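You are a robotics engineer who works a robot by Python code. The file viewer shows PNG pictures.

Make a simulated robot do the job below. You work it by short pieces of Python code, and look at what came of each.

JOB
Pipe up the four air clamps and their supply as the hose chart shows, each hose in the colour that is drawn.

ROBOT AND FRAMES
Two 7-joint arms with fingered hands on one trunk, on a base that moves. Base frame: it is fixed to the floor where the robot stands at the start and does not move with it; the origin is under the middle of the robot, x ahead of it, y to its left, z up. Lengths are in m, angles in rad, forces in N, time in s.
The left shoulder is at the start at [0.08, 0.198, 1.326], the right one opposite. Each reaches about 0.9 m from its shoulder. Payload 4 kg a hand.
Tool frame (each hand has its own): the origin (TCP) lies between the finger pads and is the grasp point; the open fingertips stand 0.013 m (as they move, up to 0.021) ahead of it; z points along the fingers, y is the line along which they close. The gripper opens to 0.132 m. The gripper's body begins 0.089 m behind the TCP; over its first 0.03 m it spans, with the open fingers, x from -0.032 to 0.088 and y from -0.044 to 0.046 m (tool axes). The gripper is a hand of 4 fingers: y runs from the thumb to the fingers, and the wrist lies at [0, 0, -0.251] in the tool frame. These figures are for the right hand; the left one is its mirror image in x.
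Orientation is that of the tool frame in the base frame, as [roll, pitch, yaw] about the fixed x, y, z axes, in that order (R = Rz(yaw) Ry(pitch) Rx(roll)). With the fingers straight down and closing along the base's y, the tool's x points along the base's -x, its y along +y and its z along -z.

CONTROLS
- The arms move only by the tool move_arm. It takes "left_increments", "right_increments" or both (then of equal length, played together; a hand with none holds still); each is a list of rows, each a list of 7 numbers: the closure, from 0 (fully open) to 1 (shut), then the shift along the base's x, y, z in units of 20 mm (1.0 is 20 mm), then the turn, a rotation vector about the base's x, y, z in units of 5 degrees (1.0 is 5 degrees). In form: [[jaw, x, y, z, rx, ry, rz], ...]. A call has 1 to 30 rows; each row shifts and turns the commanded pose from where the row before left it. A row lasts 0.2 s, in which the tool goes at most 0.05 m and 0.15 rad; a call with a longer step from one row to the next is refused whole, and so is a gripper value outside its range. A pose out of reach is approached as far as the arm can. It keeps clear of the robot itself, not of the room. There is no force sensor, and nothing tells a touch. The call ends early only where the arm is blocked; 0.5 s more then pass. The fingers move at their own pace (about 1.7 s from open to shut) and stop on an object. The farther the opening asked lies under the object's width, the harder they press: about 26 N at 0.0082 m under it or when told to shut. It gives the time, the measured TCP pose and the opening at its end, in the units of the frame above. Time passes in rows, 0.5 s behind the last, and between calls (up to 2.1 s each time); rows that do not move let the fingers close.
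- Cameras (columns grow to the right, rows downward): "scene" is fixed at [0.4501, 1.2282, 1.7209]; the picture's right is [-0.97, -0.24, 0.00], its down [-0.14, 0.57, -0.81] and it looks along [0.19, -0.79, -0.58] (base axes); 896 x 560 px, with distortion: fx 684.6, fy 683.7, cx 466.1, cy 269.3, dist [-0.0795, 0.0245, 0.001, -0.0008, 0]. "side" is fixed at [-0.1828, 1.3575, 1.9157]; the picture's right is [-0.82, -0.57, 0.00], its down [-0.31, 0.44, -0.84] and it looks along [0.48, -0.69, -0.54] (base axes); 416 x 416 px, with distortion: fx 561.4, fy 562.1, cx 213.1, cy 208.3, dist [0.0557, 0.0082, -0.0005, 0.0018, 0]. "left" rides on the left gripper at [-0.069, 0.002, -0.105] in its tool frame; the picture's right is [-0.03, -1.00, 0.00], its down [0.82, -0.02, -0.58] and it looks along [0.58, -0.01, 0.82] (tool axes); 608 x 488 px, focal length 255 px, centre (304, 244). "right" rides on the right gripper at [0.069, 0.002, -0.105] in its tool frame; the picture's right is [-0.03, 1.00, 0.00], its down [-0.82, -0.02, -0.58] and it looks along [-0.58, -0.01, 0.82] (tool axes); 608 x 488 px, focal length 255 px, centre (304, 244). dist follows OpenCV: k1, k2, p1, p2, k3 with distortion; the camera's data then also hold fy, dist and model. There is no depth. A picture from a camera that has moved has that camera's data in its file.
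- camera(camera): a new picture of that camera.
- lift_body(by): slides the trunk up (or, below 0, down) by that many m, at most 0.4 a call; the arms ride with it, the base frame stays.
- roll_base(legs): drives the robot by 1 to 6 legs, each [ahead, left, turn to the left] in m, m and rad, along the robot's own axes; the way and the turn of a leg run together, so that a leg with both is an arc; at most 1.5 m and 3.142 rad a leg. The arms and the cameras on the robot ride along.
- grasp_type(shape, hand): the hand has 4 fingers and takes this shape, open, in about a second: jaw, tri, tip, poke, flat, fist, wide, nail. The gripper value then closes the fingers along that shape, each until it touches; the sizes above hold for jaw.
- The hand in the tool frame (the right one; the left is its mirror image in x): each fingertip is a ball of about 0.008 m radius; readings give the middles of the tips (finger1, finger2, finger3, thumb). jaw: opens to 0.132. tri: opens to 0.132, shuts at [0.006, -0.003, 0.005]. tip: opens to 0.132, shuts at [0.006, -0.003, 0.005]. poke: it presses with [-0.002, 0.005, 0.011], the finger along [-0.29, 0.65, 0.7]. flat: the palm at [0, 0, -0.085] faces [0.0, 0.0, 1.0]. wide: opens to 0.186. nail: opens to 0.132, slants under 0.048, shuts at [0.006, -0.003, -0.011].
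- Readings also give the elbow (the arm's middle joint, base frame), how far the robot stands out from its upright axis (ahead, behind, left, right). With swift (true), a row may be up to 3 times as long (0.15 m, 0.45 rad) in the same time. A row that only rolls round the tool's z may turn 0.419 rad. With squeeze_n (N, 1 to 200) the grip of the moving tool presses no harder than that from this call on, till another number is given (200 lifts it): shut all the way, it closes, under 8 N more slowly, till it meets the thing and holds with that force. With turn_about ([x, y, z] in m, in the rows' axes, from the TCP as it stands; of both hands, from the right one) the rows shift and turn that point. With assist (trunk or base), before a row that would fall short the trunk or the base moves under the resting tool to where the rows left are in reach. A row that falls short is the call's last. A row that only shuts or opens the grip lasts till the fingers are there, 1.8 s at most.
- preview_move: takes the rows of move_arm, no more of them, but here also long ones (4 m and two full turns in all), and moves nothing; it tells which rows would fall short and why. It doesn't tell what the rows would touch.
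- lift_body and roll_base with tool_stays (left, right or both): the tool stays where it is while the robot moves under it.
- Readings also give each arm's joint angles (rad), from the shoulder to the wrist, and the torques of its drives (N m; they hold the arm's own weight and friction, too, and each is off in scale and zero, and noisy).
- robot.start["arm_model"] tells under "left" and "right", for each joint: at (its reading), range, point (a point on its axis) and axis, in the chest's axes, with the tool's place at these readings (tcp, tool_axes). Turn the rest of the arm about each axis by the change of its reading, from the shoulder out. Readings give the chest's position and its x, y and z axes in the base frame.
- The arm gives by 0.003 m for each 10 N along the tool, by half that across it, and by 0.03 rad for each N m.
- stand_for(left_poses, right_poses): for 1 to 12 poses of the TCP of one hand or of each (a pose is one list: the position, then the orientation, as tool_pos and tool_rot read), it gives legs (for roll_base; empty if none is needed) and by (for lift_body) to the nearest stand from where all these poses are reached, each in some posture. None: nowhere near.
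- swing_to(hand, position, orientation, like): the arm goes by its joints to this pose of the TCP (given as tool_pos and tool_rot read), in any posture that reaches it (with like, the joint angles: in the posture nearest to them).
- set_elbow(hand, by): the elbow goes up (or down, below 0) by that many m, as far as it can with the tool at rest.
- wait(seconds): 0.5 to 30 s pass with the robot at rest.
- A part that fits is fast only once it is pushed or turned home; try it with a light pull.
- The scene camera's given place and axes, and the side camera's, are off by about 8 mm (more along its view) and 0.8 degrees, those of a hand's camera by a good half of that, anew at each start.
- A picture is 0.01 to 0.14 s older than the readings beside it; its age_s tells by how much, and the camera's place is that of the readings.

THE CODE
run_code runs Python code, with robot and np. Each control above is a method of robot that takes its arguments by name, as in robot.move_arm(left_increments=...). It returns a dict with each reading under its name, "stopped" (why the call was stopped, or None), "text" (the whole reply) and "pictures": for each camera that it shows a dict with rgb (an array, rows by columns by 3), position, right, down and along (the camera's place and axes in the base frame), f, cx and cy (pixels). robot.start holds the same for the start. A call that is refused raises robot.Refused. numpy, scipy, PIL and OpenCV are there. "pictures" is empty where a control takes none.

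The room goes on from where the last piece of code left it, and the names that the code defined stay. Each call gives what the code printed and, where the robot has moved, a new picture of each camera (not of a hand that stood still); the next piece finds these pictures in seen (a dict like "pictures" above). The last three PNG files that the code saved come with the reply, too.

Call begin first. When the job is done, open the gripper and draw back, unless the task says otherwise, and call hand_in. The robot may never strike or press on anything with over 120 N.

Request:
begin()

```text
The code runs in /workdir/runs/start0.
time: 0.0
left_tool_pos: [0.3587, 0.1482, 0.9865]
left_tool_rot: [-3.142, 0.003, -3.141]
left_gripper_width: 0.1318
left_shape: jaw
left_fingertips: [[-0.0177, 0.0743, 0.0048], [0.0179, 0.0736, 0.0046], [0.0182, -0.0741, 0.0043], [-0.0185, -0.074, 0.0048]]
left_joint angles: [-0.168, -0.979, 1.66, 1.384, 1.847, 2.861, -2.697]
left_joint torques: [-0.39, 3.9, 15.32, 5.73, 0.06, 0.0, 0.19]
left_elbow: [0.0707, 0.1993, 1.1241]
right_tool_pos: [0.3619, -0.4774, 0.9839]
right_tool_rot: [3.141, -0.001, -3.141]
right_gripper_width: 0.1318
right_shape: jaw
right_fingertips: [[0.0184, 0.0739, 0.0052], [-0.0176, 0.074, 0.0048], [-0.0179, -0.074, 0.0044], [0.0179, -0.0742, 0.0048]]
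right_joint angles: [0.785, -0.368, 1.517, 0.887, 1.934, 2.766, -0.422]
right_joint torques: [0.01, 9.72, 13.04, 6.2, -0.04, -0.19, 0.05]
right_elbow: [0.1552, -0.2737, 1.1328]
trunk travel left (down, up): [-0.735, 0.105]
robot x, y, heading: [0.003, 0.0004, -0.001]
stands out: [0.453, 0.275, 0.281, 0.561]
chest position: [0.0005, -0.0011, 1.3243]
chest axes: [[1.0, 0.0, -0.0011], [0.0, 1.0, 0.0007], [0.0011, -0.0007, 1.0]]
at 0 s; pictures: scene, right, left, side
```

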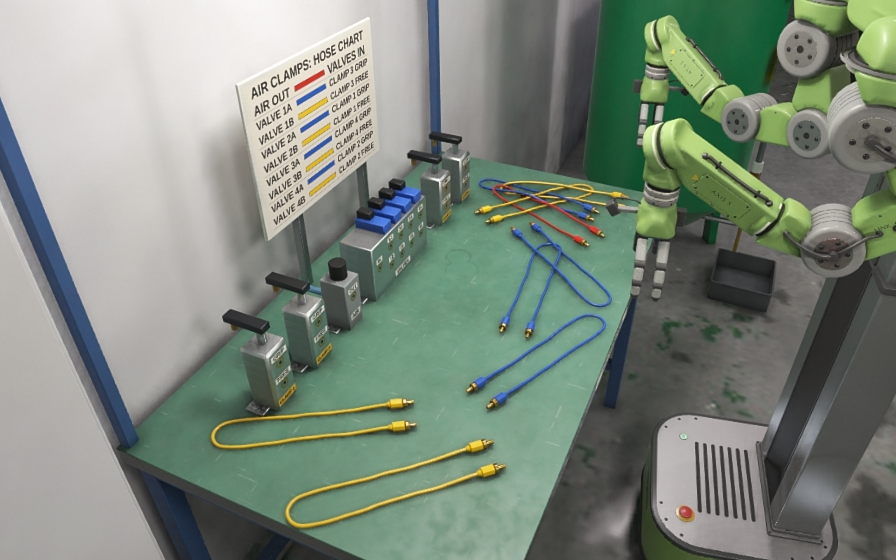

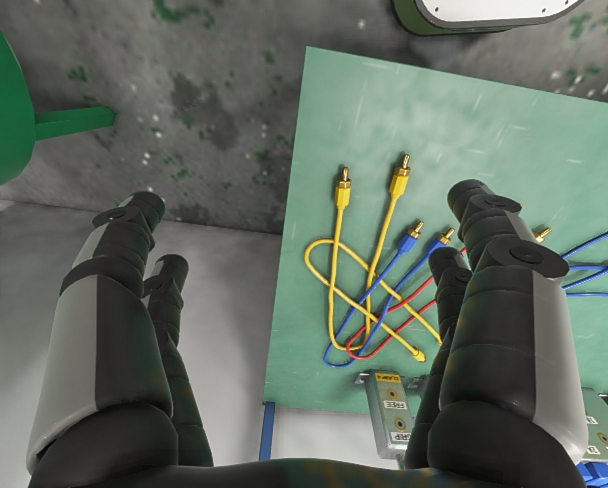

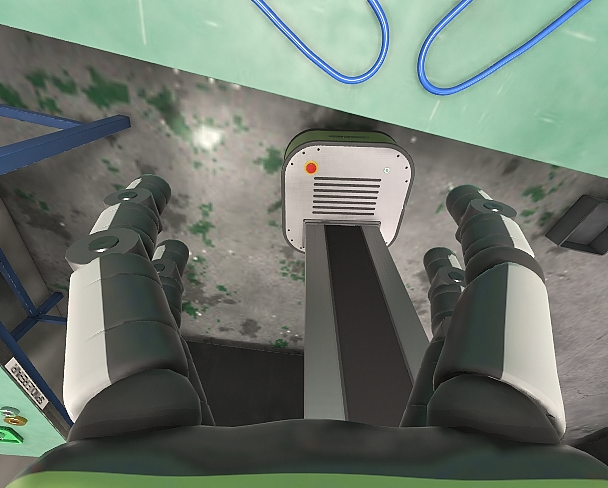

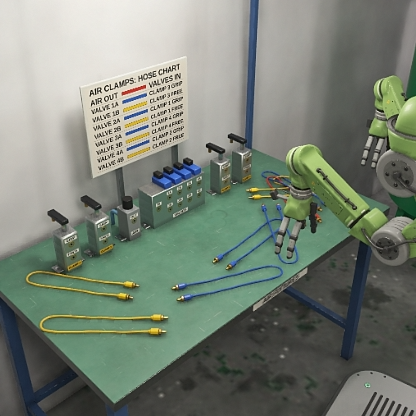

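```python
import numpy as np, cv2, os
from PIL import Image
print(os.getcwd())
s=robot.start
for k,v in s.items():
    if k!='pictures': print(k, v)
for k,p in s['pictures'].items():
    print(k,{a:b for a,b in p.items() if a!='rgb'})
def crop(p,x0,y0,x1,y1,sc,name):
    im=Image.fromarray(p['rgb']).crop((x0,y0,x1,y1)).resize((int((x1-x0)*sc),int((y1-y0)*sc)),Image.LANCZOS); im.save(name)
P=s['pictures']
crop(P['scene'],220,0,400,250,4,'a.png')
crop(P['scene'],200,120,500,430,3.5,'b.png')
crop(P['scene'],440,150,660,420,4,'c.png')
```

```text
/workdir/runs/start0
stopped None
text time: 0.0
left_tool_pos: [0.3587, 0.1482, 0.9865]
left_tool_rot: [-3.142, 0.003, -3.141]
left_gripper_width: 0.1318
left_shape: jaw
left_fingertips: [[-0.0177, 0.0743, 0.0048], [0.0179, 0.0736, 0.0046], [0.0182, -0.0741, 0.0043], [-0.0185, -0.074, 0.0048]]
left_joint angles: [-0.168, -0.979, 1.66, 1.384, 1.847, 2.861, -2.697]
left_joint torques: [-0.39, 3.9, 15.32, 5.73, 0.06, 0.0, 0.19]
left_elbow: [0.0707, 0.1993, 1.1241]
right_tool_pos: [0.3619, -0.4774, 0.9839]
right_tool_rot: [3.141, -0.001, -3.141]
right_gripper_width: 0.1318
right_shape: jaw
right_fingertips: [[0.0184, 0.0739, 0.0052], [-0.0176, 0.074, 0.0048], [-0.0179, -0.074, 0.0044], [0.0179, -0.0742, 0.0048]]
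right_joint angles: [0.785, -0.368, 1.517, 0.887, 1.934, 2.766, -0.422]
right_joint torques: [0.01, 9.72, 13.04, 6.2, -0.04, -0.19, 0.05]
right_elbow: [0.1552, -0.2737, 1.1328]
trunk travel left (down, up): [-0.735, 0.105]
robot x, y, heading: [0.003, 0.0004, -0.001]
stands out: [0.453, 0.275, 0.281, 0.561]
chest position: [0.0005, -0.0011, 1.3243]
chest axes: [[1.0, 0.0, -0.0011], [0.0, 1.0, 0.0007], [0.0011, -0.0007, 1.0]]
time 0.0
left_tool_pos [0.3587, 0.1482, 0.9865]
left_tool_rot [-3.142, 0.003, -3.141]
left_gripper_width 0.1318
left_shape jaw
left_fingertips [[-0.0177, 0.0743, 0.0048], [0.0179, 0.0736, 0.0046], [0.0182, -0.0741, 0.0043], [-0.0185, -0.074, 0.0048]]
left_joint angles [-0.168, -0.979, 1.66, 1.384, 1.847, 2.861, -2.697]
left_joint torques [-0.39, 3.9, 15.32, 5.73, 0.06, 0.0, 0.19]
left_elbow [0.0707, 0.1993, 1.1241]
right_tool_pos [0.3619, -0.4774, 0.9839]
right_tool_rot [3.141, -0.001, -3.141]
right_gripper_width 0.1318
right_shape jaw
right_fingertips [[0.0184, 0.0739, 0.0052], [-0.0176, 0.074, 0.0048], [-0.0179, -0.074, 0.0044], [0.0179, -0.0742, 0.0048]]
right_joint angles [0.785, -0.368, 1.517, 0.887, 1.934, 2.766, -0.422]
right_joint torques [0.01, 9.72, 13.04, 6.2, -0.04, -0.19, 0.05]
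right_elbow [0.1552, -0.2737, 1.1328]
trunk travel left (down, up) [-0.735, 0.105]
robot x, y, heading [0.003, 0.0004, -0.001]
stands out [0.453, 0.275, 0.281, 0.561]
chest position [0.0005, -0.0011, 1.3243]
chest axes [[1.0, 0.0, -0.0011], [0.0, 1.0, 0.0007], [0.0011, -0.0007, 1.0]]
arm_model {'left': {'at': [-0.1679, -0.97913, 1.65998, 1.3844, 1.84726, 2.86007, -2.69741], 'range': [[-1.8675, 1.8675], [-1.15192, 2.16421], [-0.45379, 1.65806], [0.03491, 2.56563], [-2.86234, 2.86234], [-2.86234, 2.86234], [-3.00197, 3.00197]], 'point': [[0.0784, 0.1985, 0.1001], [0.0785, 0.1985, 0.0001], [-0.0588, 0.2217, -0.0938], [0.0732, 0.1993, -0.2014], [0.1747, 0.182, -0.1867], [0.3547, 0.1516, -0.088], [0.3551, 0.1515, -0.158]], 'axis': [[-0.0011, 0.0007, 1.0], [-0.1672, -0.9859, 0.0005], [-0.1672, -0.9859, 0.0005], [-0.1672, -0.9859, 0.0005], [-0.8673, 0.1468, -0.4757], [-0.7849, 0.373, 0.4947], [-0.0061, 0.0018, 1.0]], 'slides': [False, False, False, False, False, False, False], 'tcp': [0.3562, 0.1511, -0.3393], 'tool_axes': [[-1.0, 0.0, -0.0061], [0.0, 1.0, -0.0018], [0.0061, -0.0018, -1.0]]}, 'right': {'at': [0.7854, -0.36809, 1.51617, 0.88715, 1.934, 2.76617, -0.42237], 'range': [[-1.8675, 1.8675], [-1.15192, 2.16421], [-0.45379, 1.65806], [0.03491, 2.56563], [-2.86234, 2.86234], [-2.86234, 2.86234], [-3.00197, 3.00197]], 'point': [[0.0784, -0.1965, 0.1004], [0.0785, -0.1966, 0.0004], [0.036, -0.154, -0.1564], [0.1548, -0.2728, -0.1922], [0.2279, -0.3459, -0.1806], [0.359, -0.477, -0.0875], [0.3591, -0.4771, -0.1575]], 'axis': [[0.0011, -0.0007, -1.0], [-0.7071, -0.7071, -0.0003], [-0.7071, -0.7071, -0.0003], [-0.7071, -0.7071, -0.0003], [0.6317, -0.632, 0.4489], [0.7906, -0.3554, -0.4987], [0.0015, -0.0008, -1.0]], 'slides': [False, False, False, False, False, False, False],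 'tcp': [0.3593, -0.4772, -0.3388], 'tool_axes': [[-1.0, 0.0001, -0.0015], [0.0001, 1.0, -0.0008], [0.0015, -0.0008, -1.0]]}}
scene {'position': array([0.4501, 1.2282, 1.7209]), 'right': array([-0.971 , -0.2389,  0.    ]), 'down': array([-0.1398,  0.568 , -0.8111]), 'along': array([ 0.1938, -0.7876, -0.5849]), 'f': 684.6, 'cx': 466.1, 'cy': 269.3, 'fy': 683.7, 'dist': array([-0.0795,  0.0245,  0.001 , -0.0008,  0.    ]), 'model': 'radial', 'age_s': 0.045}
right {'position': array([ 0.2924, -0.4758,  1.0905]), 'right': array([ 0.0256,  0.9997, -0.    ]), 'down': array([ 0.8166, -0.0208,  0.5768]), 'along': array([ 0.5766, -0.0148, -0.8169]), 'f': 254.6, 'cx': 304.0, 'cy': 244.0, 'age_s': 0.018}
left {'position': array([0.4281, 0.1524, 1.091 ]), 'right': array([ 2.540e-02, -9.997e-01,  5.000e-04]), 'down': array([-0.8177, -0.0206,  0.5753]), 'along': array([-0.5751, -0.015 , -0.8179]), 'f': 254.6, 'cx': 304.0, 'cy': 244.0, 'age_s': 0.037}
side {'position': array([-0.1828,  1.3575,  1.9157]), 'right': array([-0.8211, -0.5707,  0.    ]), 'down': array([-0.3076,  0.4425, -0.8424]), 'along': array([ 0.4808, -0.6917, -0.5389]), 'f': 561.4, 'cx': 213.1, 'cy': 208.3, 'fy': 562.1, 'dist': array([ 0.0557,  0.0082, -0.0005,  0.0018,  0.    ]), 'model': 'radial', 'age_s': 0.043}
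at 0 s; pictures: a.png, b.png, c.png
```

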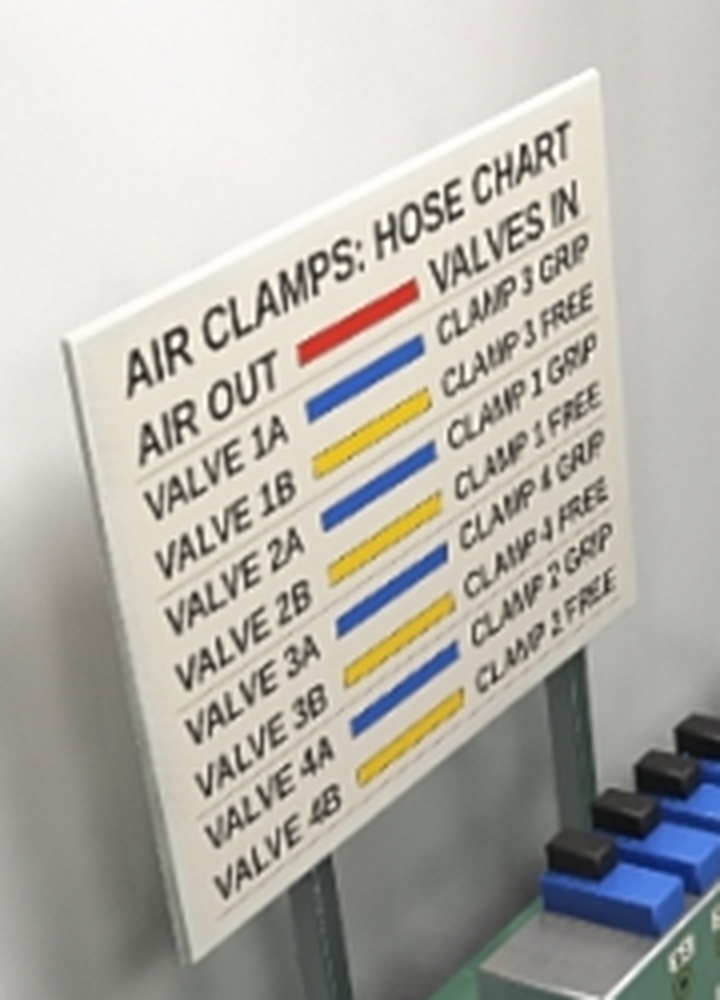

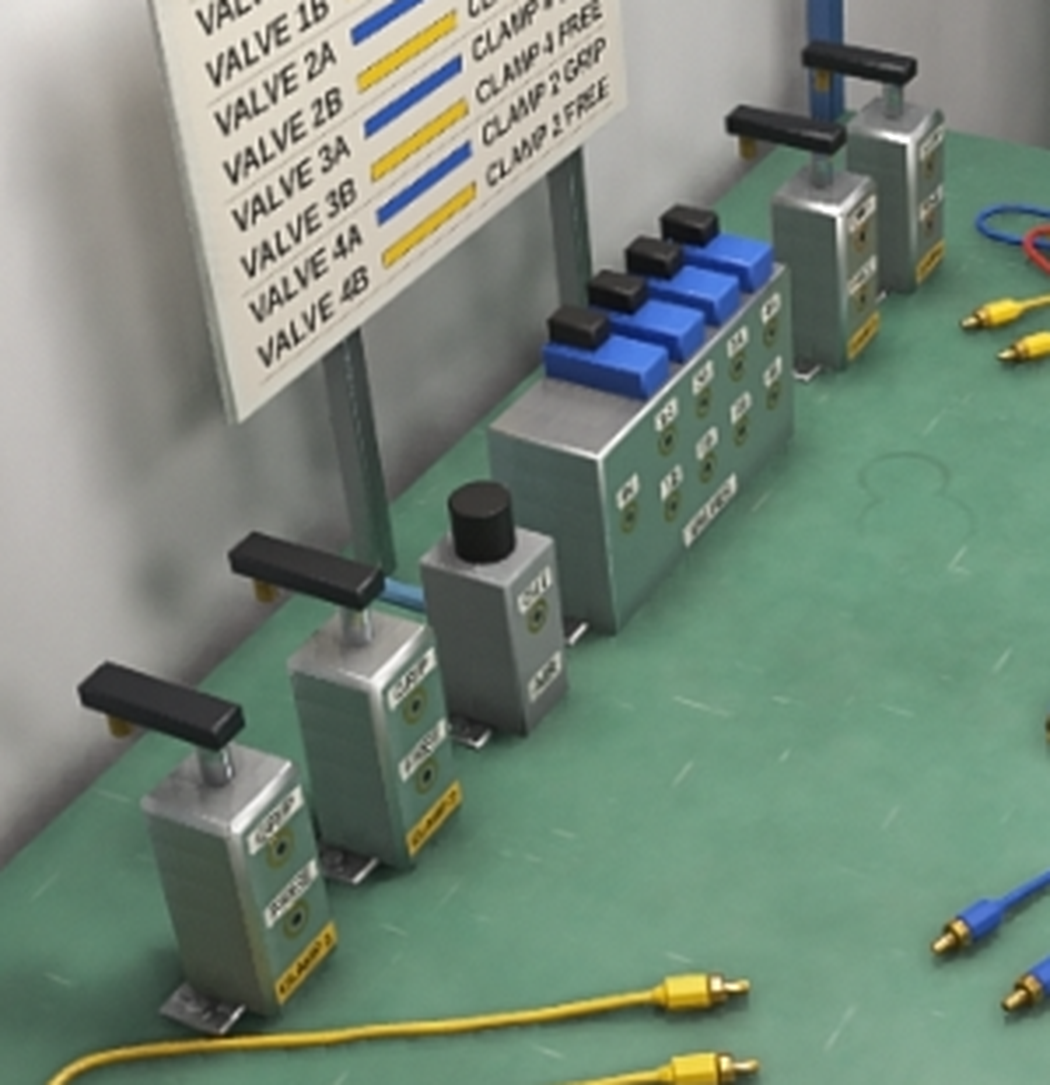

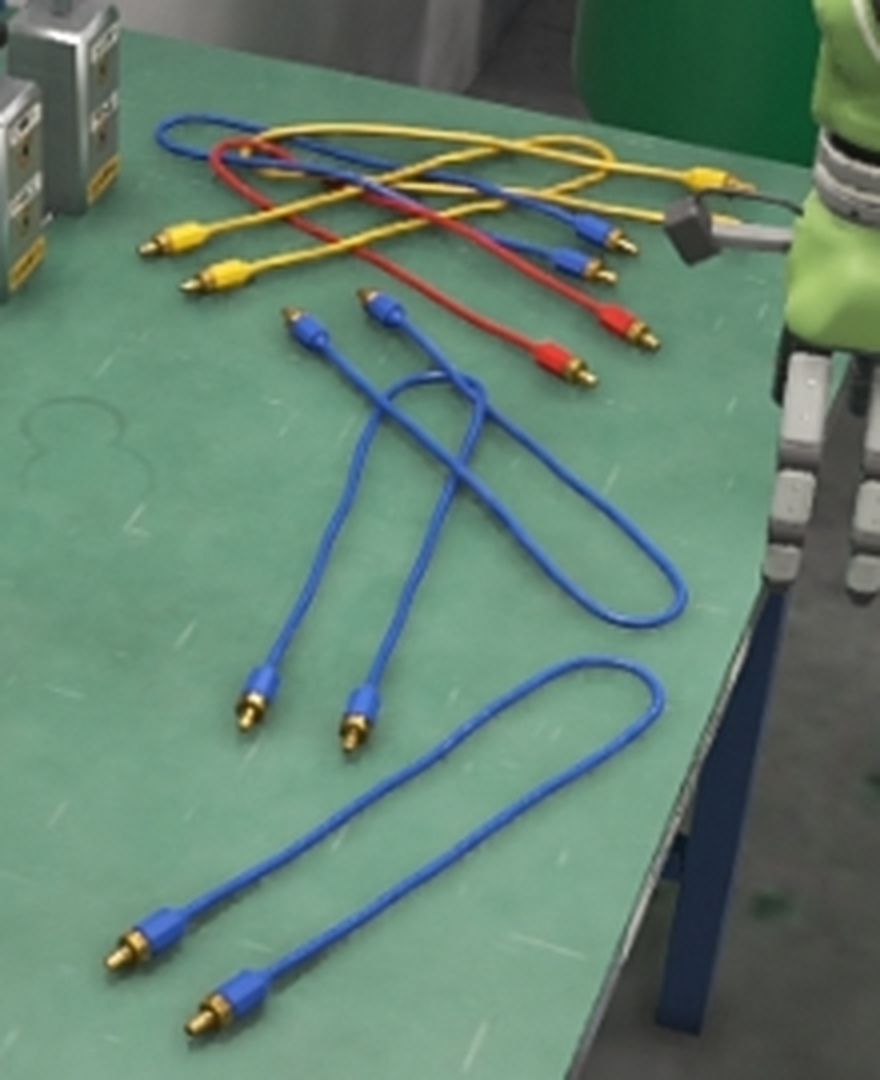

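```python
lib = r'''
import numpy as np, cv2
from PIL import Image, ImageDraw
from scipy.spatial.transform import Rotation as Rot
np.set_printoptions(precision=4, suppress=True, linewidth=160)
def Kof(p):
    return np.array([[p['f'],0,p['cx']],[0,p.get('fy',p['f']),p['cy']],[0,0,1.]])
def Rof(p):
    M=np.array([p['right'],p['down'],p['along']],float).T
    u,_,vt=np.linalg.svd(M); return u@vt
def ray(p,u,v):
    d=p.get('dist',None)
    if d is not None:
        x,y=cv2.undistortPoints(np.array([[[u,v]]],float),Kof(p),np.array(d,float))[0,0]
    else:
        x=(u-p['cx'])/p['f']; y=(v-p['cy'])/p['f']
    r=Rof(p)@np.array([x,y,1.]); return np.array(p['position'],float), r/np.linalg.norm(r)
def proj(p,X):
    X=np.atleast_2d(np.array(X,float)); c=(X-np.array(p['position']))@Rof(p)
    d=p.get('dist',None)
    if d is not None:
        o=cv2.projectPoints(c,np.zeros(3),np.zeros(3),Kof(p),np.array(d,float))[0][:,0]
    else:
        o=np.c_[c[:,0]/c[:,2]*p['f']+p['cx'],c[:,1]/c[:,2]*p['f']+p['cy']]
    return o if len(o)>1 else o[0]
def onz(p,u,v,z):
    o,r=ray(p,u,v); return o+r*(z-o[2])/r[2]
def onplane(p,u,v,P0,n):
    o,r=ray(p,u,v); return o+r*((P0-o)@n)/(r@n)
def tri(obs):
    A=np.zeros((3,3)); b=np.zeros(3); rs=[]
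    for p,u,v in obs:
        o,r=ray(p,u,v); M=np.eye(3)-np.outer(r,r); A+=M; b+=M@o; rs.append((o,M))
    X=np.linalg.solve(A,b); return X,[round(float(np.linalg.norm(M@(X-o))),4) for o,M in rs]
def crop(p,x0,y0,x1,y1,sc,name=None,grid=0,marks=None):
    x0,y0,x1,y1=[int(round(a)) for a in (x0,y0,x1,y1)]
    im=Image.fromarray(p['rgb']).crop((x0,y0,x1,y1)).resize((int((x1-x0)*sc),int((y1-y0)*sc)),Image.BICUBIC)
    d=ImageDraw.Draw(im)
    if grid:
        for x in range((x0//grid+1)*grid,x1,grid):
            X=(x-x0+.5)*sc; d.line([(X,0),(X,8)],fill=(255,0,255)); d.text((X+2,8),str(x),fill=(255,0,255))
            for y in range((y0//grid+1)*grid,y1,grid):
                Y=(y-y0+.5)*sc; d.line([(X-2,Y),(X+2,Y)],fill=(255,0,255)); d.line([(X,Y-2),(X,Y+2)],fill=(255,0,255))
        for y in range((y0//grid+1)*grid,y1,grid):
            Y=(y-y0+.5)*sc; d.line([(0,Y),(8,Y)],fill=(255,0,255)); d.text((10,Y-4),str(y),fill=(255,0,255))
    if marks is not None:
        for m in np.atleast_2d(marks):
            X=(m[0]-x0+.5)*sc; Y=(m[1]-y0+.5)*sc
            d.line([(X-6,Y),(X+6,Y)],fill=(255,0,0)); d.line([(X,Y-6),(X,Y+6)],fill=(255,0,0))
    if name: im.save(name)
    return im
def rpy2R(r): return Rot.from_euler('xyz',r).as_matrix()
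def R2rpy(R): return Rot.from_matrix(R).as_euler('xyz')
'''
open('lib.py','w').write(lib); exec(lib)
P0=robot.start['pictures']
crop(P0['side'],0,100,416,416,3,'a.png',grid=20)
crop(P0['scene'],100,250,540,560,2.6,'b.png',grid=20)
crop(P0['right'],250,30,608,488,2.5,'c.png',grid=20)
```

```text
at 0 s; pictures: a.png, b.png, c.png
```

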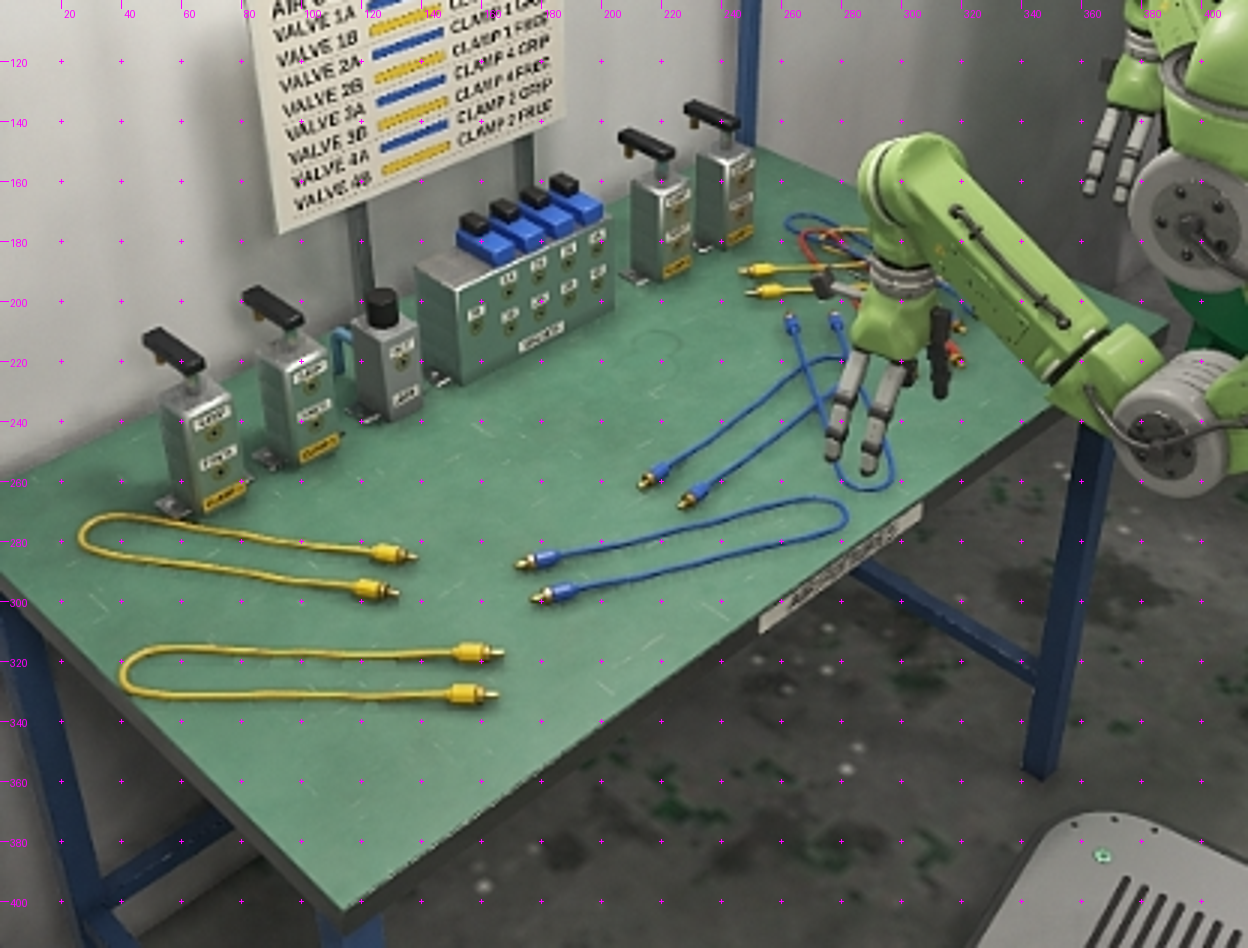

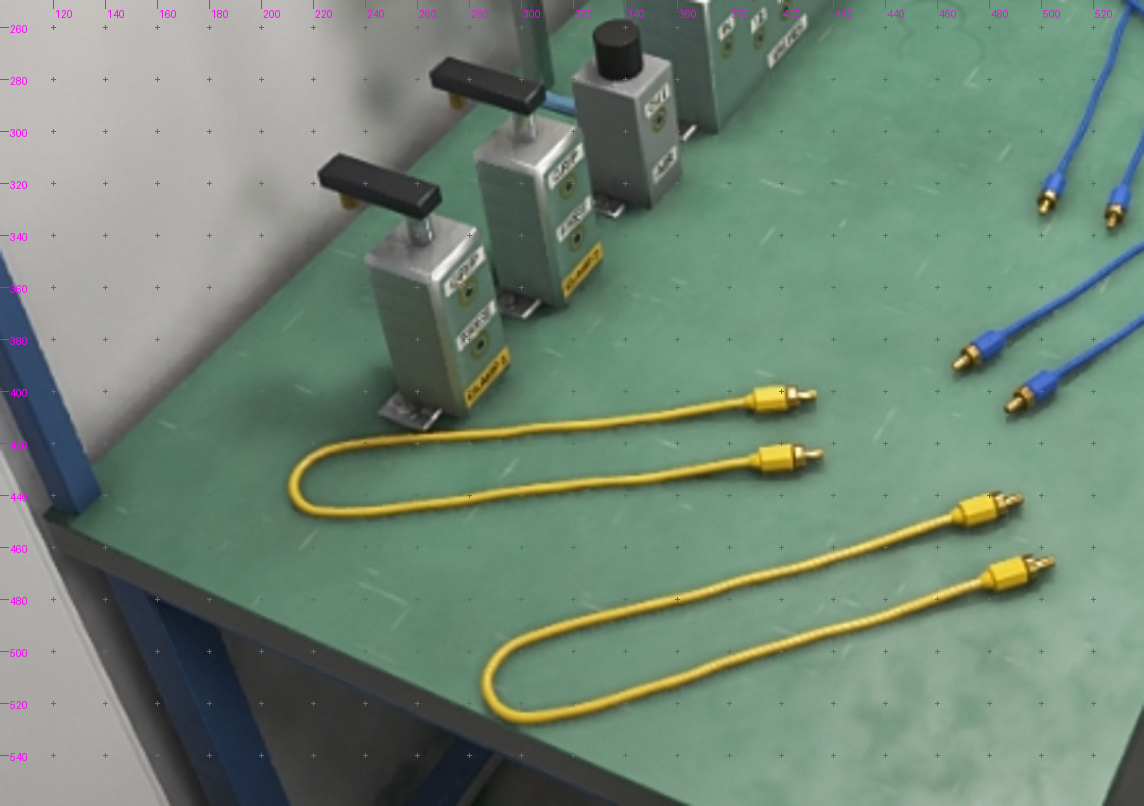

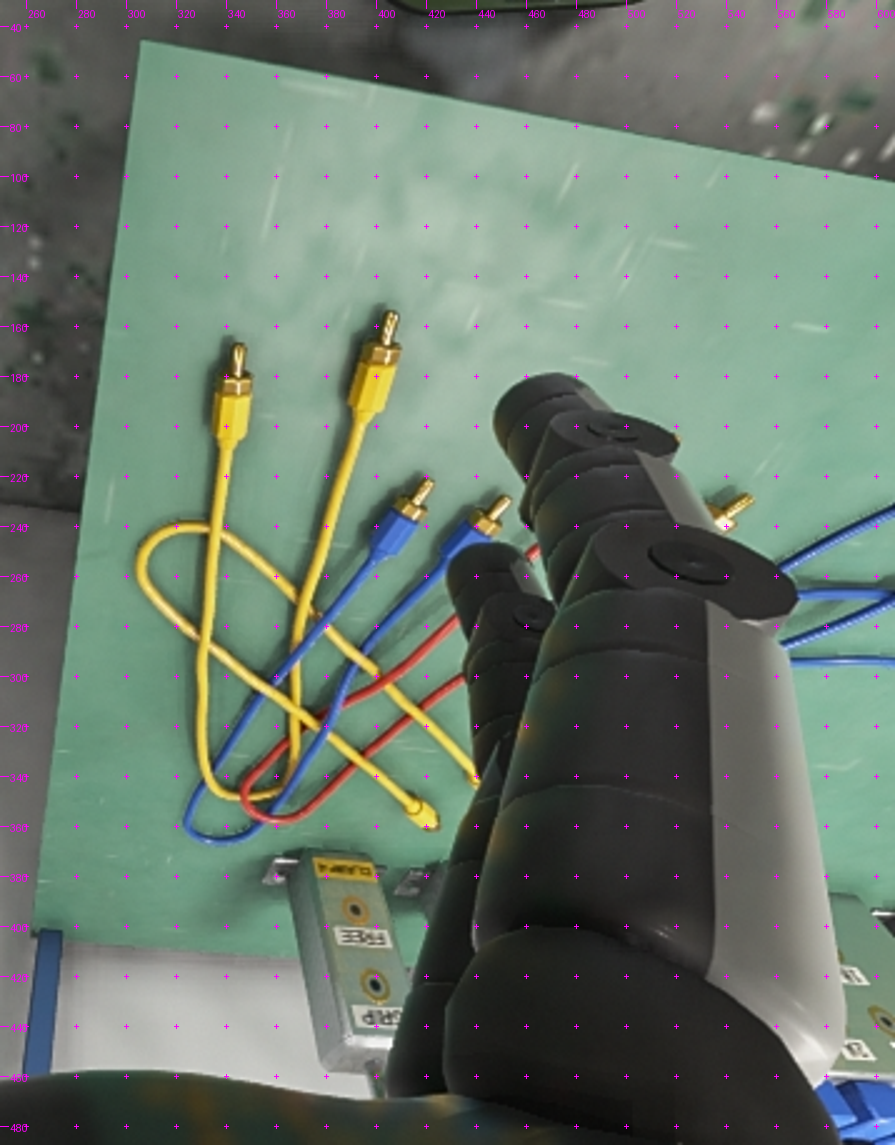

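```python
sc,sd,rt=P0['scene'],P0['side'],P0['right']
pts={'y1a':[(sc,413,401.5),(sd,138,284.7)],'y1b':[(sc,416,424),(sd,132.5,297)],'y2a':[(sc,492.5,441),(sd,167.5,317)],'y2b':[(sc,505,465.5),(sd,165.5,331)],
'c1g':[(sc,280,362),(sd,70.7,244)],'c1f':[(sc,284,382),(sd,73.5,256.5)],'c2g':[(sc,318,321),(sd,103,228)],'c2f':[(sc,321.5,341),(sd,104.7,240.5)],
'out':[(sc,353,295.5),(sd,134.7,221.5)],'in':[(sc,379.5,267),(sd,158.5,208)],'c4f':[(sc,465.5,183),(sd,247.3,171),(rt,391.5,393)],'c4g':[(sc,465.5,167),(sd,247.5,160),(rt,399,423.5)],
'blue':[(sc,599,212.5),(rt,422,222)],'blue2':[(sc,593.5,219),(rt,452,228)],'red':[(sc,589,244.5),(rt,550,228)],
}
for k,o in pts.items(): print(k,*tri(o))
for z in (0.74,0.76,0.78):
    print(z, onz(rt,306,46,z), onz(rt,608,102,z), onz(rt,262,402,z), onz(sd,114,402,z), onz(sd,389,208,z),onz(sc,118,447,z), onz(P0['left'],0,26,z),onz(P0['left'],608,180,z))
```

```text
y1a [0.7488 0.4152 0.8063] [0.0007, 0.0007]
y1b [0.7288 0.4625 0.8026] [0.0002, 0.0002]
y2a [0.5903 0.4702 0.8047] [0.0004, 0.0004]
y2b [0.5593 0.5174 0.8069] [0.0003, 0.0003]
c1g [0.9761 0.458  0.8899] [0.0001, 0.0001]
c1f [0.9804 0.4527 0.8355] [0.0007, 0.0007]
c2g [0.9566 0.3379 0.8895] [0.0004, 0.0004]
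c2f [0.9559 0.3383 0.8401] [0.0, 0.0]
out [0.9422 0.2054 0.8497] [0.0028, 0.0028]
in [0.9187 0.1069 0.8594] [0.0014, 0.0014]
c4f [ 0.8254 -0.3184  0.8488] [0.0078, 0.0087, 0.0019]
c4g [ 0.8261 -0.3181  0.8981] [0.0063, 0.009, 0.0037]
blue [ 0.472  -0.3272  0.8043] [0.0076, 0.0076]
blue2 [ 0.4819 -0.2865  0.8066] [0.0086, 0.0086]
red [ 0.4821 -0.1615  0.8103] [0.008, 0.008]
0.74 [ 0.2763 -0.4732  0.74  ] [ 0.3391 -0.1093  0.74  ] [ 1.1166 -0.6229  0.74  ] [0.5559 0.7318 0.74  ] [ 0.3095 -0.5409  0.74  ] [1.261  0.6002 0.74  ] [0.4534 0.4726 0.74  ] [ 0.3043 -0.2867  0.74  ]
0.76 [ 0.2772 -0.4734  0.76  ] [ 0.3364 -0.1303  0.76  ] [ 1.0696 -0.6145  0.76  ] [0.5433 0.7425 0.76  ] [ 0.3011 -0.5086  0.76  ] [1.2445 0.613  0.76  ] [0.452  0.4544 0.76  ] [ 0.3114 -0.2617  0.76  ]
0.78 [ 0.2781 -0.4735  0.78  ] [ 0.3338 -0.1512  0.78  ] [ 1.0225 -0.6061  0.78  ] [0.5307 0.7531 0.78  ] [ 0.2927 -0.4763  0.78  ] [1.228  0.6258 0.78  ] [0.4506 0.4362 0.78  ] [ 0.3184 -0.2367  0.78  ]
at 0 s; pictures: none, as the robot has not moved
```

```python
import time, datetime
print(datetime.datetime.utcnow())
ims=[]
for shp in ['tip','tri','nail','jaw']:
    r=robot.grasp_type(shape=shp,hand='left')
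    print(shp,'open',r['left_fingertips'],r['left_gripper_width'])
    r=robot.move_arm(left_increments=[[0.87,0,0,0,0,0,0]])
    print(shp,'0.87',r['left_fingertips'],r['left_gripper_width'], r['pictures'].keys(), r['time'])
    a=robot.camera(camera='left')['pictures']['left']
    b=robot.camera(camera='scene')['pictures']['scene']
    c=robot.camera(camera='side')['pictures']['side']
    im=Image.new('RGB',(608+400+400,488))
    im.paste(Image.fromarray(a['rgb']),(0,0)); im.paste(crop(b,605,190,705,312,4),(608,0)); im.paste(crop(c,265,180,335,265,5.7),(1008,0))
    ims.append(im)
    r=robot.move_arm(left_increments=[[0,0,0,0,0,0,0]])
for i in range(2):
    im=Image.new('RGB',(1408,976)); im.paste(ims[2*i],(0,0)); im.paste(ims[2*i+1],(0,488)); im.save('ab'[i]+'.png')
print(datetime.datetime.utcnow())
```

```text
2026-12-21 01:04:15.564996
tip open [[-0.0177, 0.0743, 0.0048], [0.0179, 0.0736, 0.0046], [0.0182, -0.0741, 0.0043], [-0.0185, -0.074, 0.0048]] 0.1318
tip 0.87 [[-0.0187, 0.0161, 0.0053], [0.0176, 0.0162, 0.0046], [0.0183, -0.017, 0.0055], [-0.0179, -0.0164, 0.0048]] 0.0179 dict_keys([]) 4.0
tri open [[-0.018, 0.0736, 0.0046], [0.0178, 0.0744, 0.0051], [0.0182, -0.074, 0.0057], [-0.0175, -0.0737, 0.0057]] 0.1319
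tri 0.87 [[-0.0184, 0.0153, 0.0049], [0.0183, 0.0162, 0.0062], [0.0188, -0.0163, 0.0051], [-0.0175, -0.0159, 0.0055]] 0.0173 dict_keys([]) 9.6
nail open [[-0.0182, 0.0742, 0.0053], [0.0185, 0.0742, 0.0043], [0.0185, -0.0732, 0.0053], [-0.0175, -0.0738, 0.0044]] 0.1318
nail 0.87 [[-0.018, 0.0151, -0.0108], [0.0183, 0.0149, -0.0124], [0.0177, -0.0156, -0.0109], [-0.0183, -0.0167, -0.0116]] 0.0161 dict_keys([]) 14.9
jaw open [[-0.0186, 0.074, 0.005], [0.0179, 0.0738, 0.0055], [0.0177, -0.0744, 0.0045], [-0.0178, -0.0743, 0.0054]] 0.1314
jaw 0.87 [[-0.0181, 0.0152, 0.0049], [0.0178, 0.0152, 0.0046], [0.018, -0.0154, 0.0054], [-0.0184, -0.0155, 0.0052]] 0.0176 dict_keys([]) 20.4
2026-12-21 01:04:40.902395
at 22 s; pictures: scene, side, a.png, b.png
```

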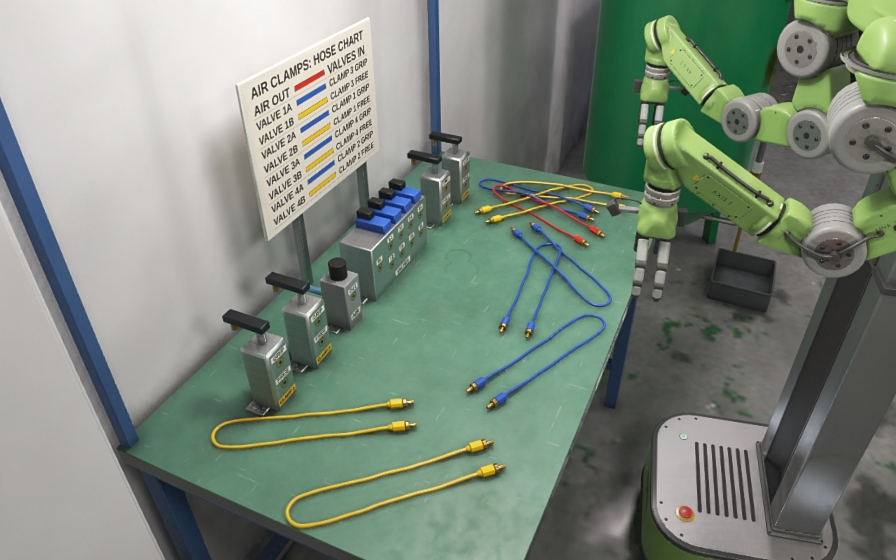

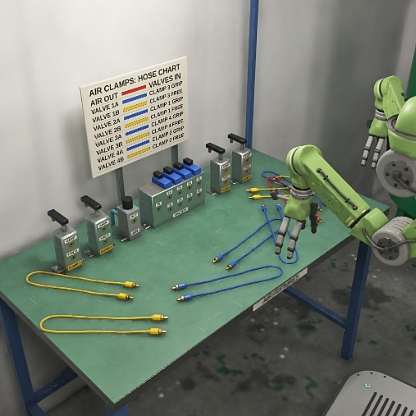

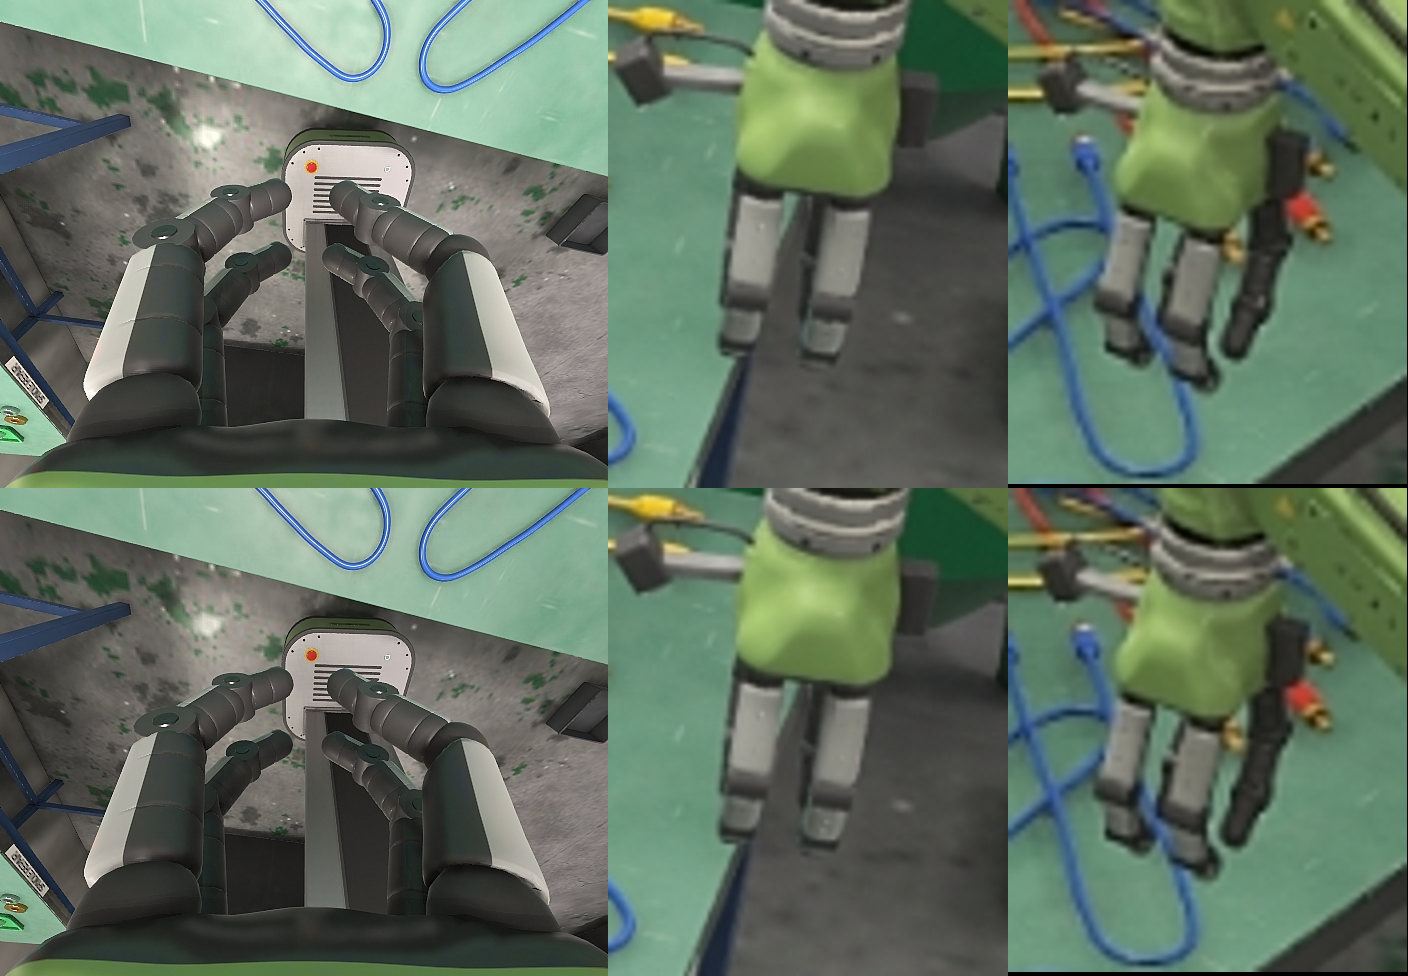

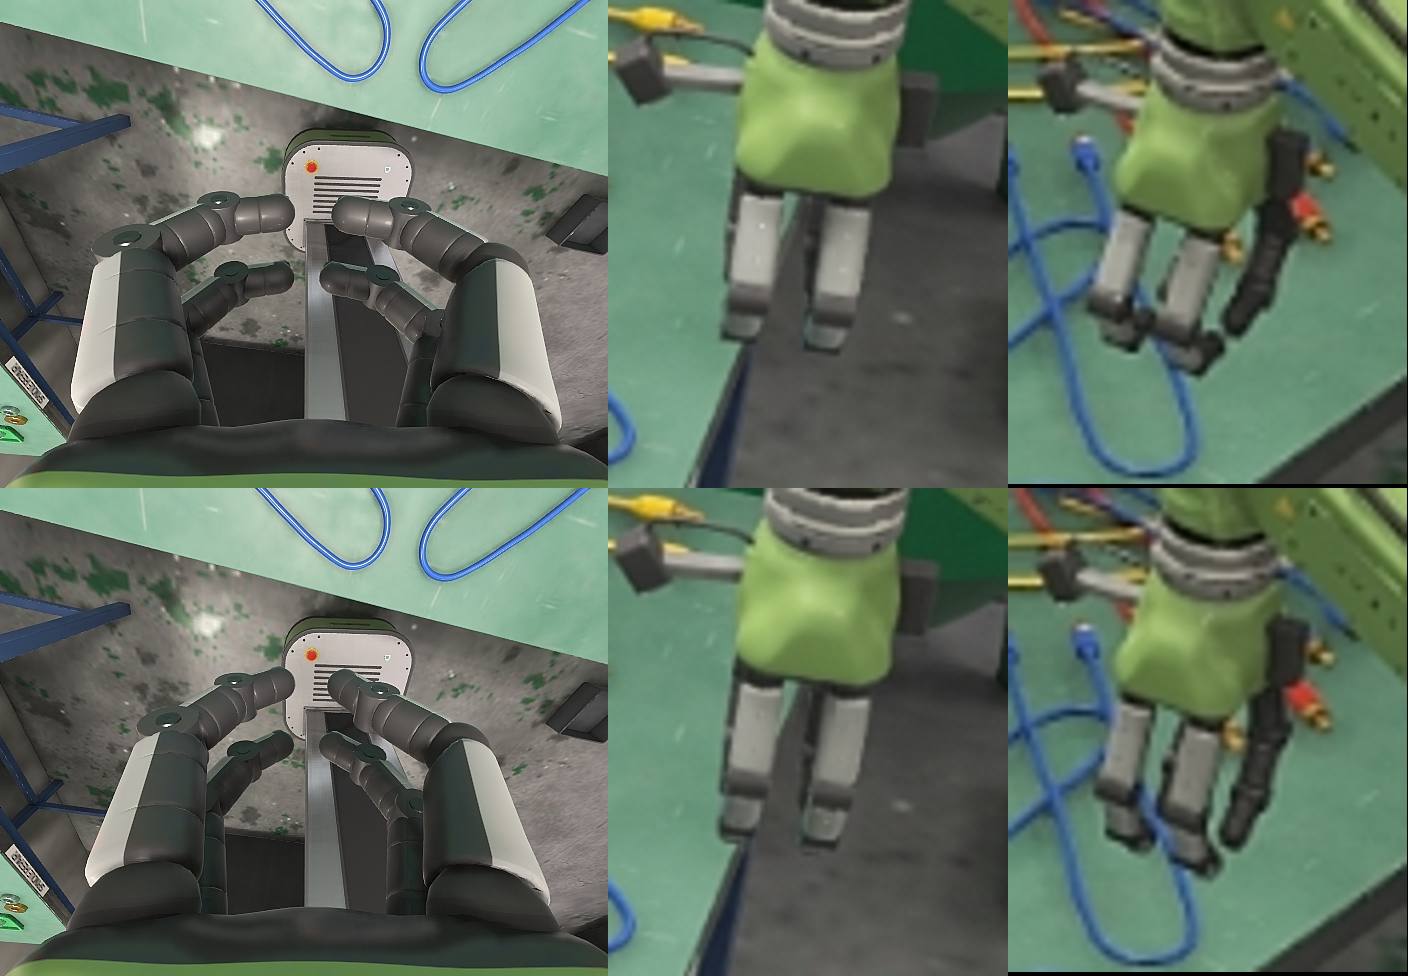

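```python
lib2 = r'''
from scipy.optimize import least_squares
AM=robot.start['arm_model']
def fk(h,q,allpts=False):
    m=AM[h]; R=np.eye(3); t=np.zeros(3); pts=[]; axs=[]
    for i in range(7):
        a=np.array(m['axis'][i],float); a/=np.linalg.norm(a); p=np.array(m['point'][i])
        pts.append(R@p+t); axs.append(R@a)
        Ri=Rot.from_rotvec(a*(q[i]-m['at'][i])).as_matrix()
        t=R@(p-Ri@p)+t; R=R@Ri
    T=np.array(m['tool_axes']).T; u,_,vt=np.linalg.svd(T); T=u@vt
    P=R@np.array(m['tcp'])+t
    if allpts: return P,R@T,np.array(pts),np.array(axs)
    return P,R@T
def ik(h,P,R,q0,it=60):
    m=AM[h]; lo,hi=np.array(m['range']).T; q=np.clip(np.array(q0,float),lo,hi)
    for k in range(it):
        p,r,pts,axs=fk(h,q,True)
        e=np.r_[P-p,0.3*Rot.from_matrix(R@r.T).as_rotvec()]
        if np.linalg.norm(e)<5e-4: return q,True
        J=np.r_[np.cross(axs,p-pts).T,0.3*axs.T]
        dq=J.T@np.linalg.solve(J@J.T+1e-3*np.eye(6),e)
        bad=((q<=lo+1e-6)&(dq<0))|((q>=hi-1e-6)&(dq>0))
        if bad.any():
            J[:,bad]=0; dq=J.T@np.linalg.solve(J@J.T+1e-3*np.eye(6),e)
        dq*=min(1,0.4/ (np.abs(dq).max()+1e-9)); q=np.clip(q+dq,lo,hi)
    return q,False
def Rz(a): return Rot.from_rotvec([0,0,a]).as_matrix()
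def Rtool(h,psi,tilt=0.):
    # psi: heading in which the camera looks (plug direction); tilt>0: fingers swing forward
    R=np.diag([-1.,1,-1]) if h=='right' else np.diag([1.,-1,-1])
    return Rz(psi)@Rot.from_rotvec([0,-tilt,0]).as_matrix()@R
'''
open('lib2.py','w').write(lib2); exec(lib2)
q0=np.array(AM['right']['at'])
for cz in (1.324,1.25):
  print('chest z',cz)
  for x in np.arange(0.15,0.8,0.05):
    row=''
    for y in np.arange(0.4,-0.85,-0.1):
        q,ok=ik('right',np.array([x,y,0.81-cz]),Rtool('right',0),q0)
        row+=(' %5.1f'%q[6]) if ok else '     .'
    print('%.2f'%x,row)
```

```text
chest z 1.324
0.15      .   2.3   2.1   1.9   1.9   1.8   0.9  -0.1  -0.4  -0.5  -0.6  -0.5     .
0.20      .   2.2   1.9   1.8   1.7   1.4   0.8   0.1  -0.2  -0.4  -0.4  -0.4     .
0.25      .   2.1   1.9   1.6   1.5   1.2   0.8   0.3  -0.1  -0.3  -0.3  -0.3     .
0.30      .   2.1   1.8   1.5   1.3   1.1   0.7   0.3   0.0  -0.2  -0.2  -0.2     .
0.35      .   2.1   1.8   1.5   1.3   1.0   0.7   0.4   0.1  -0.1  -0.1  -0.0     .
0.40      .   2.1   1.7   1.5   1.2   1.0   0.7   0.4   0.2   0.1   0.0     .     .
0.45      .     .   1.7   1.4   1.2   1.0   0.7   0.5   0.3   0.2   0.1     .     .
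0.50      .     .   1.8   1.5   1.2   1.0   0.7   0.5   0.4   0.3   0.3     .     .
0.55      .     .     .   1.5   1.2   1.0   0.8   0.6   0.5   0.4     .     .     .
0.60      .     .     .     .   1.3   1.1   0.9   0.7   0.6     .     .     .     .
0.65      .     .     .     .     .   1.2   1.0   0.9     .     .     .     .     .
0.70      .     .     .     .     .     .     .     .     .     .     .     .     .
0.75      .     .     .     .     .     .     .     .     .     .     .     .     .
chest z 1.25
0.15    2.4   2.1   1.8   1.7   1.5   1.4   0.7  -0.3  -0.5  -0.7  -0.7  -0.6  -0.5
0.20    2.3   2.0   1.7   1.6   1.3   1.0   0.6  -0.1  -0.4  -0.5  -0.6  -0.5  -0.3
0.25      .   1.9   1.7   1.4   1.2   0.8   0.5   0.0  -0.3  -0.4  -0.5  -0.4     .
0.30      .   1.9   1.6   1.3   1.1   0.7   0.4   0.1  -0.2  -0.3  -0.4  -0.3     .
0.35      .   1.9   1.5   1.3   1.0   0.7   0.4   0.1  -0.1  -0.2  -0.3  -0.2     .
0.40      .   1.9   1.5   1.2   0.9   0.6   0.4   0.2  -0.0  -0.1  -0.1  -0.1     .
0.45      .     .   1.5   1.2   0.9   0.7   0.5   0.3   0.1  -0.0  -0.0     .     .
0.50      .     .   1.6   1.3   1.0   0.7   0.5   0.3   0.2   0.1   0.1     .     .
0.55      .     .   1.7   1.3   1.0   0.8   0.6   0.4   0.3   0.2     .     .     .
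0.60      .     .     .   1.4   1.1   0.9   0.7   0.5   0.4   0.4     .     .     .
0.65      .     .     .     .   1.3   1.0   0.8   0.7   0.6     .     .     .     .
0.70      .     .     .     .     .     .     .     .     .     .     .     .     .
0.75      .     .     .     .     .     .     .     .     .     .     .     .     .
at 22 s; pictures: none, as the robot has not moved
```

```python
lib3 = r'''
S={'r':None,'jaw':{'left':0.,'right':0.}}
def upd(r):
    if 'left_tool_pos' in r: S['r']=r
    if r.get('stopped'): print('STOPPED:',r['stopped'])
    return r
def pose(h):
    r=S['r']; return np.array(r[h+'_tool_pos'],float), rpy2R(r[h+'_tool_rot'])
def width(h): return S['r'][h+'_gripper_width']
def jawof(w): return float(np.clip(1-w/0.132,0,1))
def send(h,rows,**kw):
    r=None
    for i in range(0,len(rows),30):
        r=upd(robot.move_arm(**{h+'_increments':[[float(a) for a in x] for x in rows[i:i+30]]},**kw))
        if r.get('stopped'): break
    S['jaw'][h]=rows[-1][0]
    return r
def mkrows(jaw,d,rv,v=0.03,w=0.12,ease=True):
    d=np.array(d,float); rv=np.array(rv,float)
    n=int(max(1,np.ceil(np.linalg.norm(d)/v-1e-6),np.ceil(np.linalg.norm(rv)/w-1e-6)))
    f=np.ones(n)
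    if ease and n>=3: f=np.r_[0.5,np.ones(n-1),0.5]
    f=f/f.sum()
    return [[jaw,*(d*a/0.02),*(rv*a/np.radians(5))] for a in f]
def rel(h,d=(0,0,0),rv=(0,0,0),jaw=None,v=0.03,w=0.12,**kw):
    if jaw is None: jaw=S['jaw'][h]
    return send(h,mkrows(jaw,d,rv,v,w),**kw)
def go(h,P=None,R=None,jaw=None,v=0.03,w=0.12,**kw):
    p,r=pose(h)
    d=np.zeros(3) if P is None else np.array(P,float)-p
    rv=np.zeros(3) if R is None else Rot.from_matrix(R@r.T).as_rotvec()
    return rel(h,d,rv,jaw,v,w,**kw)
def grip(h,w=None,jaw=None,**kw):
    if jaw is None: jaw=jawof(w)
    return send(h,[[jaw,0,0,0,0,0,0]],**kw)
def psi_of(h):
    R=pose(h)[1]; f=-R[:,0] if h=='right' else R[:,0]
    return np.arctan2(f[1],f[0])
def snap(c):
    r=robot.camera(camera=c); p=dict(r['pictures'][c]); p['cam']=c
    if c in('left','right'):
        if c+'_tool_pos' in r: upd(r)
        p['tool']=pose(c); p['tips']=np.array(S['r'][c+'_fingertips'])
    return p
def show(h):
    r=S['r']; p,R=pose(h)
    print(h,'p',p,'psi %.1f'%np.degrees(psi_of(h)),'z',R[:,2],'w',width(h),'q',r[h+'_joint angles'],'t',r['time'])
'''
open('lib3.py','w').write(lib3); exec(lib3)
upd(robot.wait(seconds=0.5))
r=rel('left',rv=(0,0,np.pi),w=0.14); show('left')
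r=upd(robot.roll_base(legs=[[0.0,0.19,-0.192]])); print(r['text'])
x,y,th=r['robot x, y, heading']
```

```text
left p [0.3575 0.1506 0.9838] psi 0.3 z [-0.003   0.0006 -1.    ] w 0.1314 q [-0.168, -0.972, 1.651, 1.384, 1.827, 2.88, 0.428] t 27.9
time: 29.7
left_tool_pos: [0.3966, 0.271, 0.9846]
left_tool_rot: [-3.138, 0.004, -0.184]
left_gripper_width: 0.1314
left_shape: jaw
left_fingertips: [[-0.0175, 0.0737, 0.0045], [0.0181, 0.0733, 0.0048], [0.0173, -0.0742, 0.0053], [-0.0175, -0.0736, 0.0051]]
left_joint angles: [-0.168, -0.976, 1.656, 1.382, 1.829, 2.88, 0.428]
left_joint torques: [0.01, 4.32, 15.06, 5.61, -0.07, -0.13, 0.2]
left_elbow: [0.13, 0.3763, 1.1232]
right_tool_pos: [0.2826, -0.3464, 0.9832]
right_tool_rot: [3.137, -0.002, 2.951]
right_gripper_width: 0.1318
right_shape: jaw
right_fingertips: [[0.0184, 0.0739, 0.0052], [-0.0176, 0.074, 0.0048], [-0.0179, -0.074, 0.0044], [0.0179, -0.0742, 0.0048]]
right_joint angles: [0.785, -0.368, 1.518, 0.885, 1.932, 2.768, -0.424]
right_joint torques: [-0.58, 9.47, 13.52, 6.15, -0.07, 0.03, 0.04]
right_elbow: [0.1195, -0.1049, 1.1333]
trunk travel left (down, up): [-0.735, 0.105]
robot x, y, heading: [0.0194, 0.1953, -0.19]
stands out: [0.42, 0.275, 0.277, 0.565]
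chest position: [0.0183, 0.1892, 1.3252]
chest axes: [[0.9824, -0.1869, -0.0009], [0.1869, 0.9824, 0.0043], [0.0001, -0.0044, 1.0]]
at 30 s; pictures: scene, right, left, side
```

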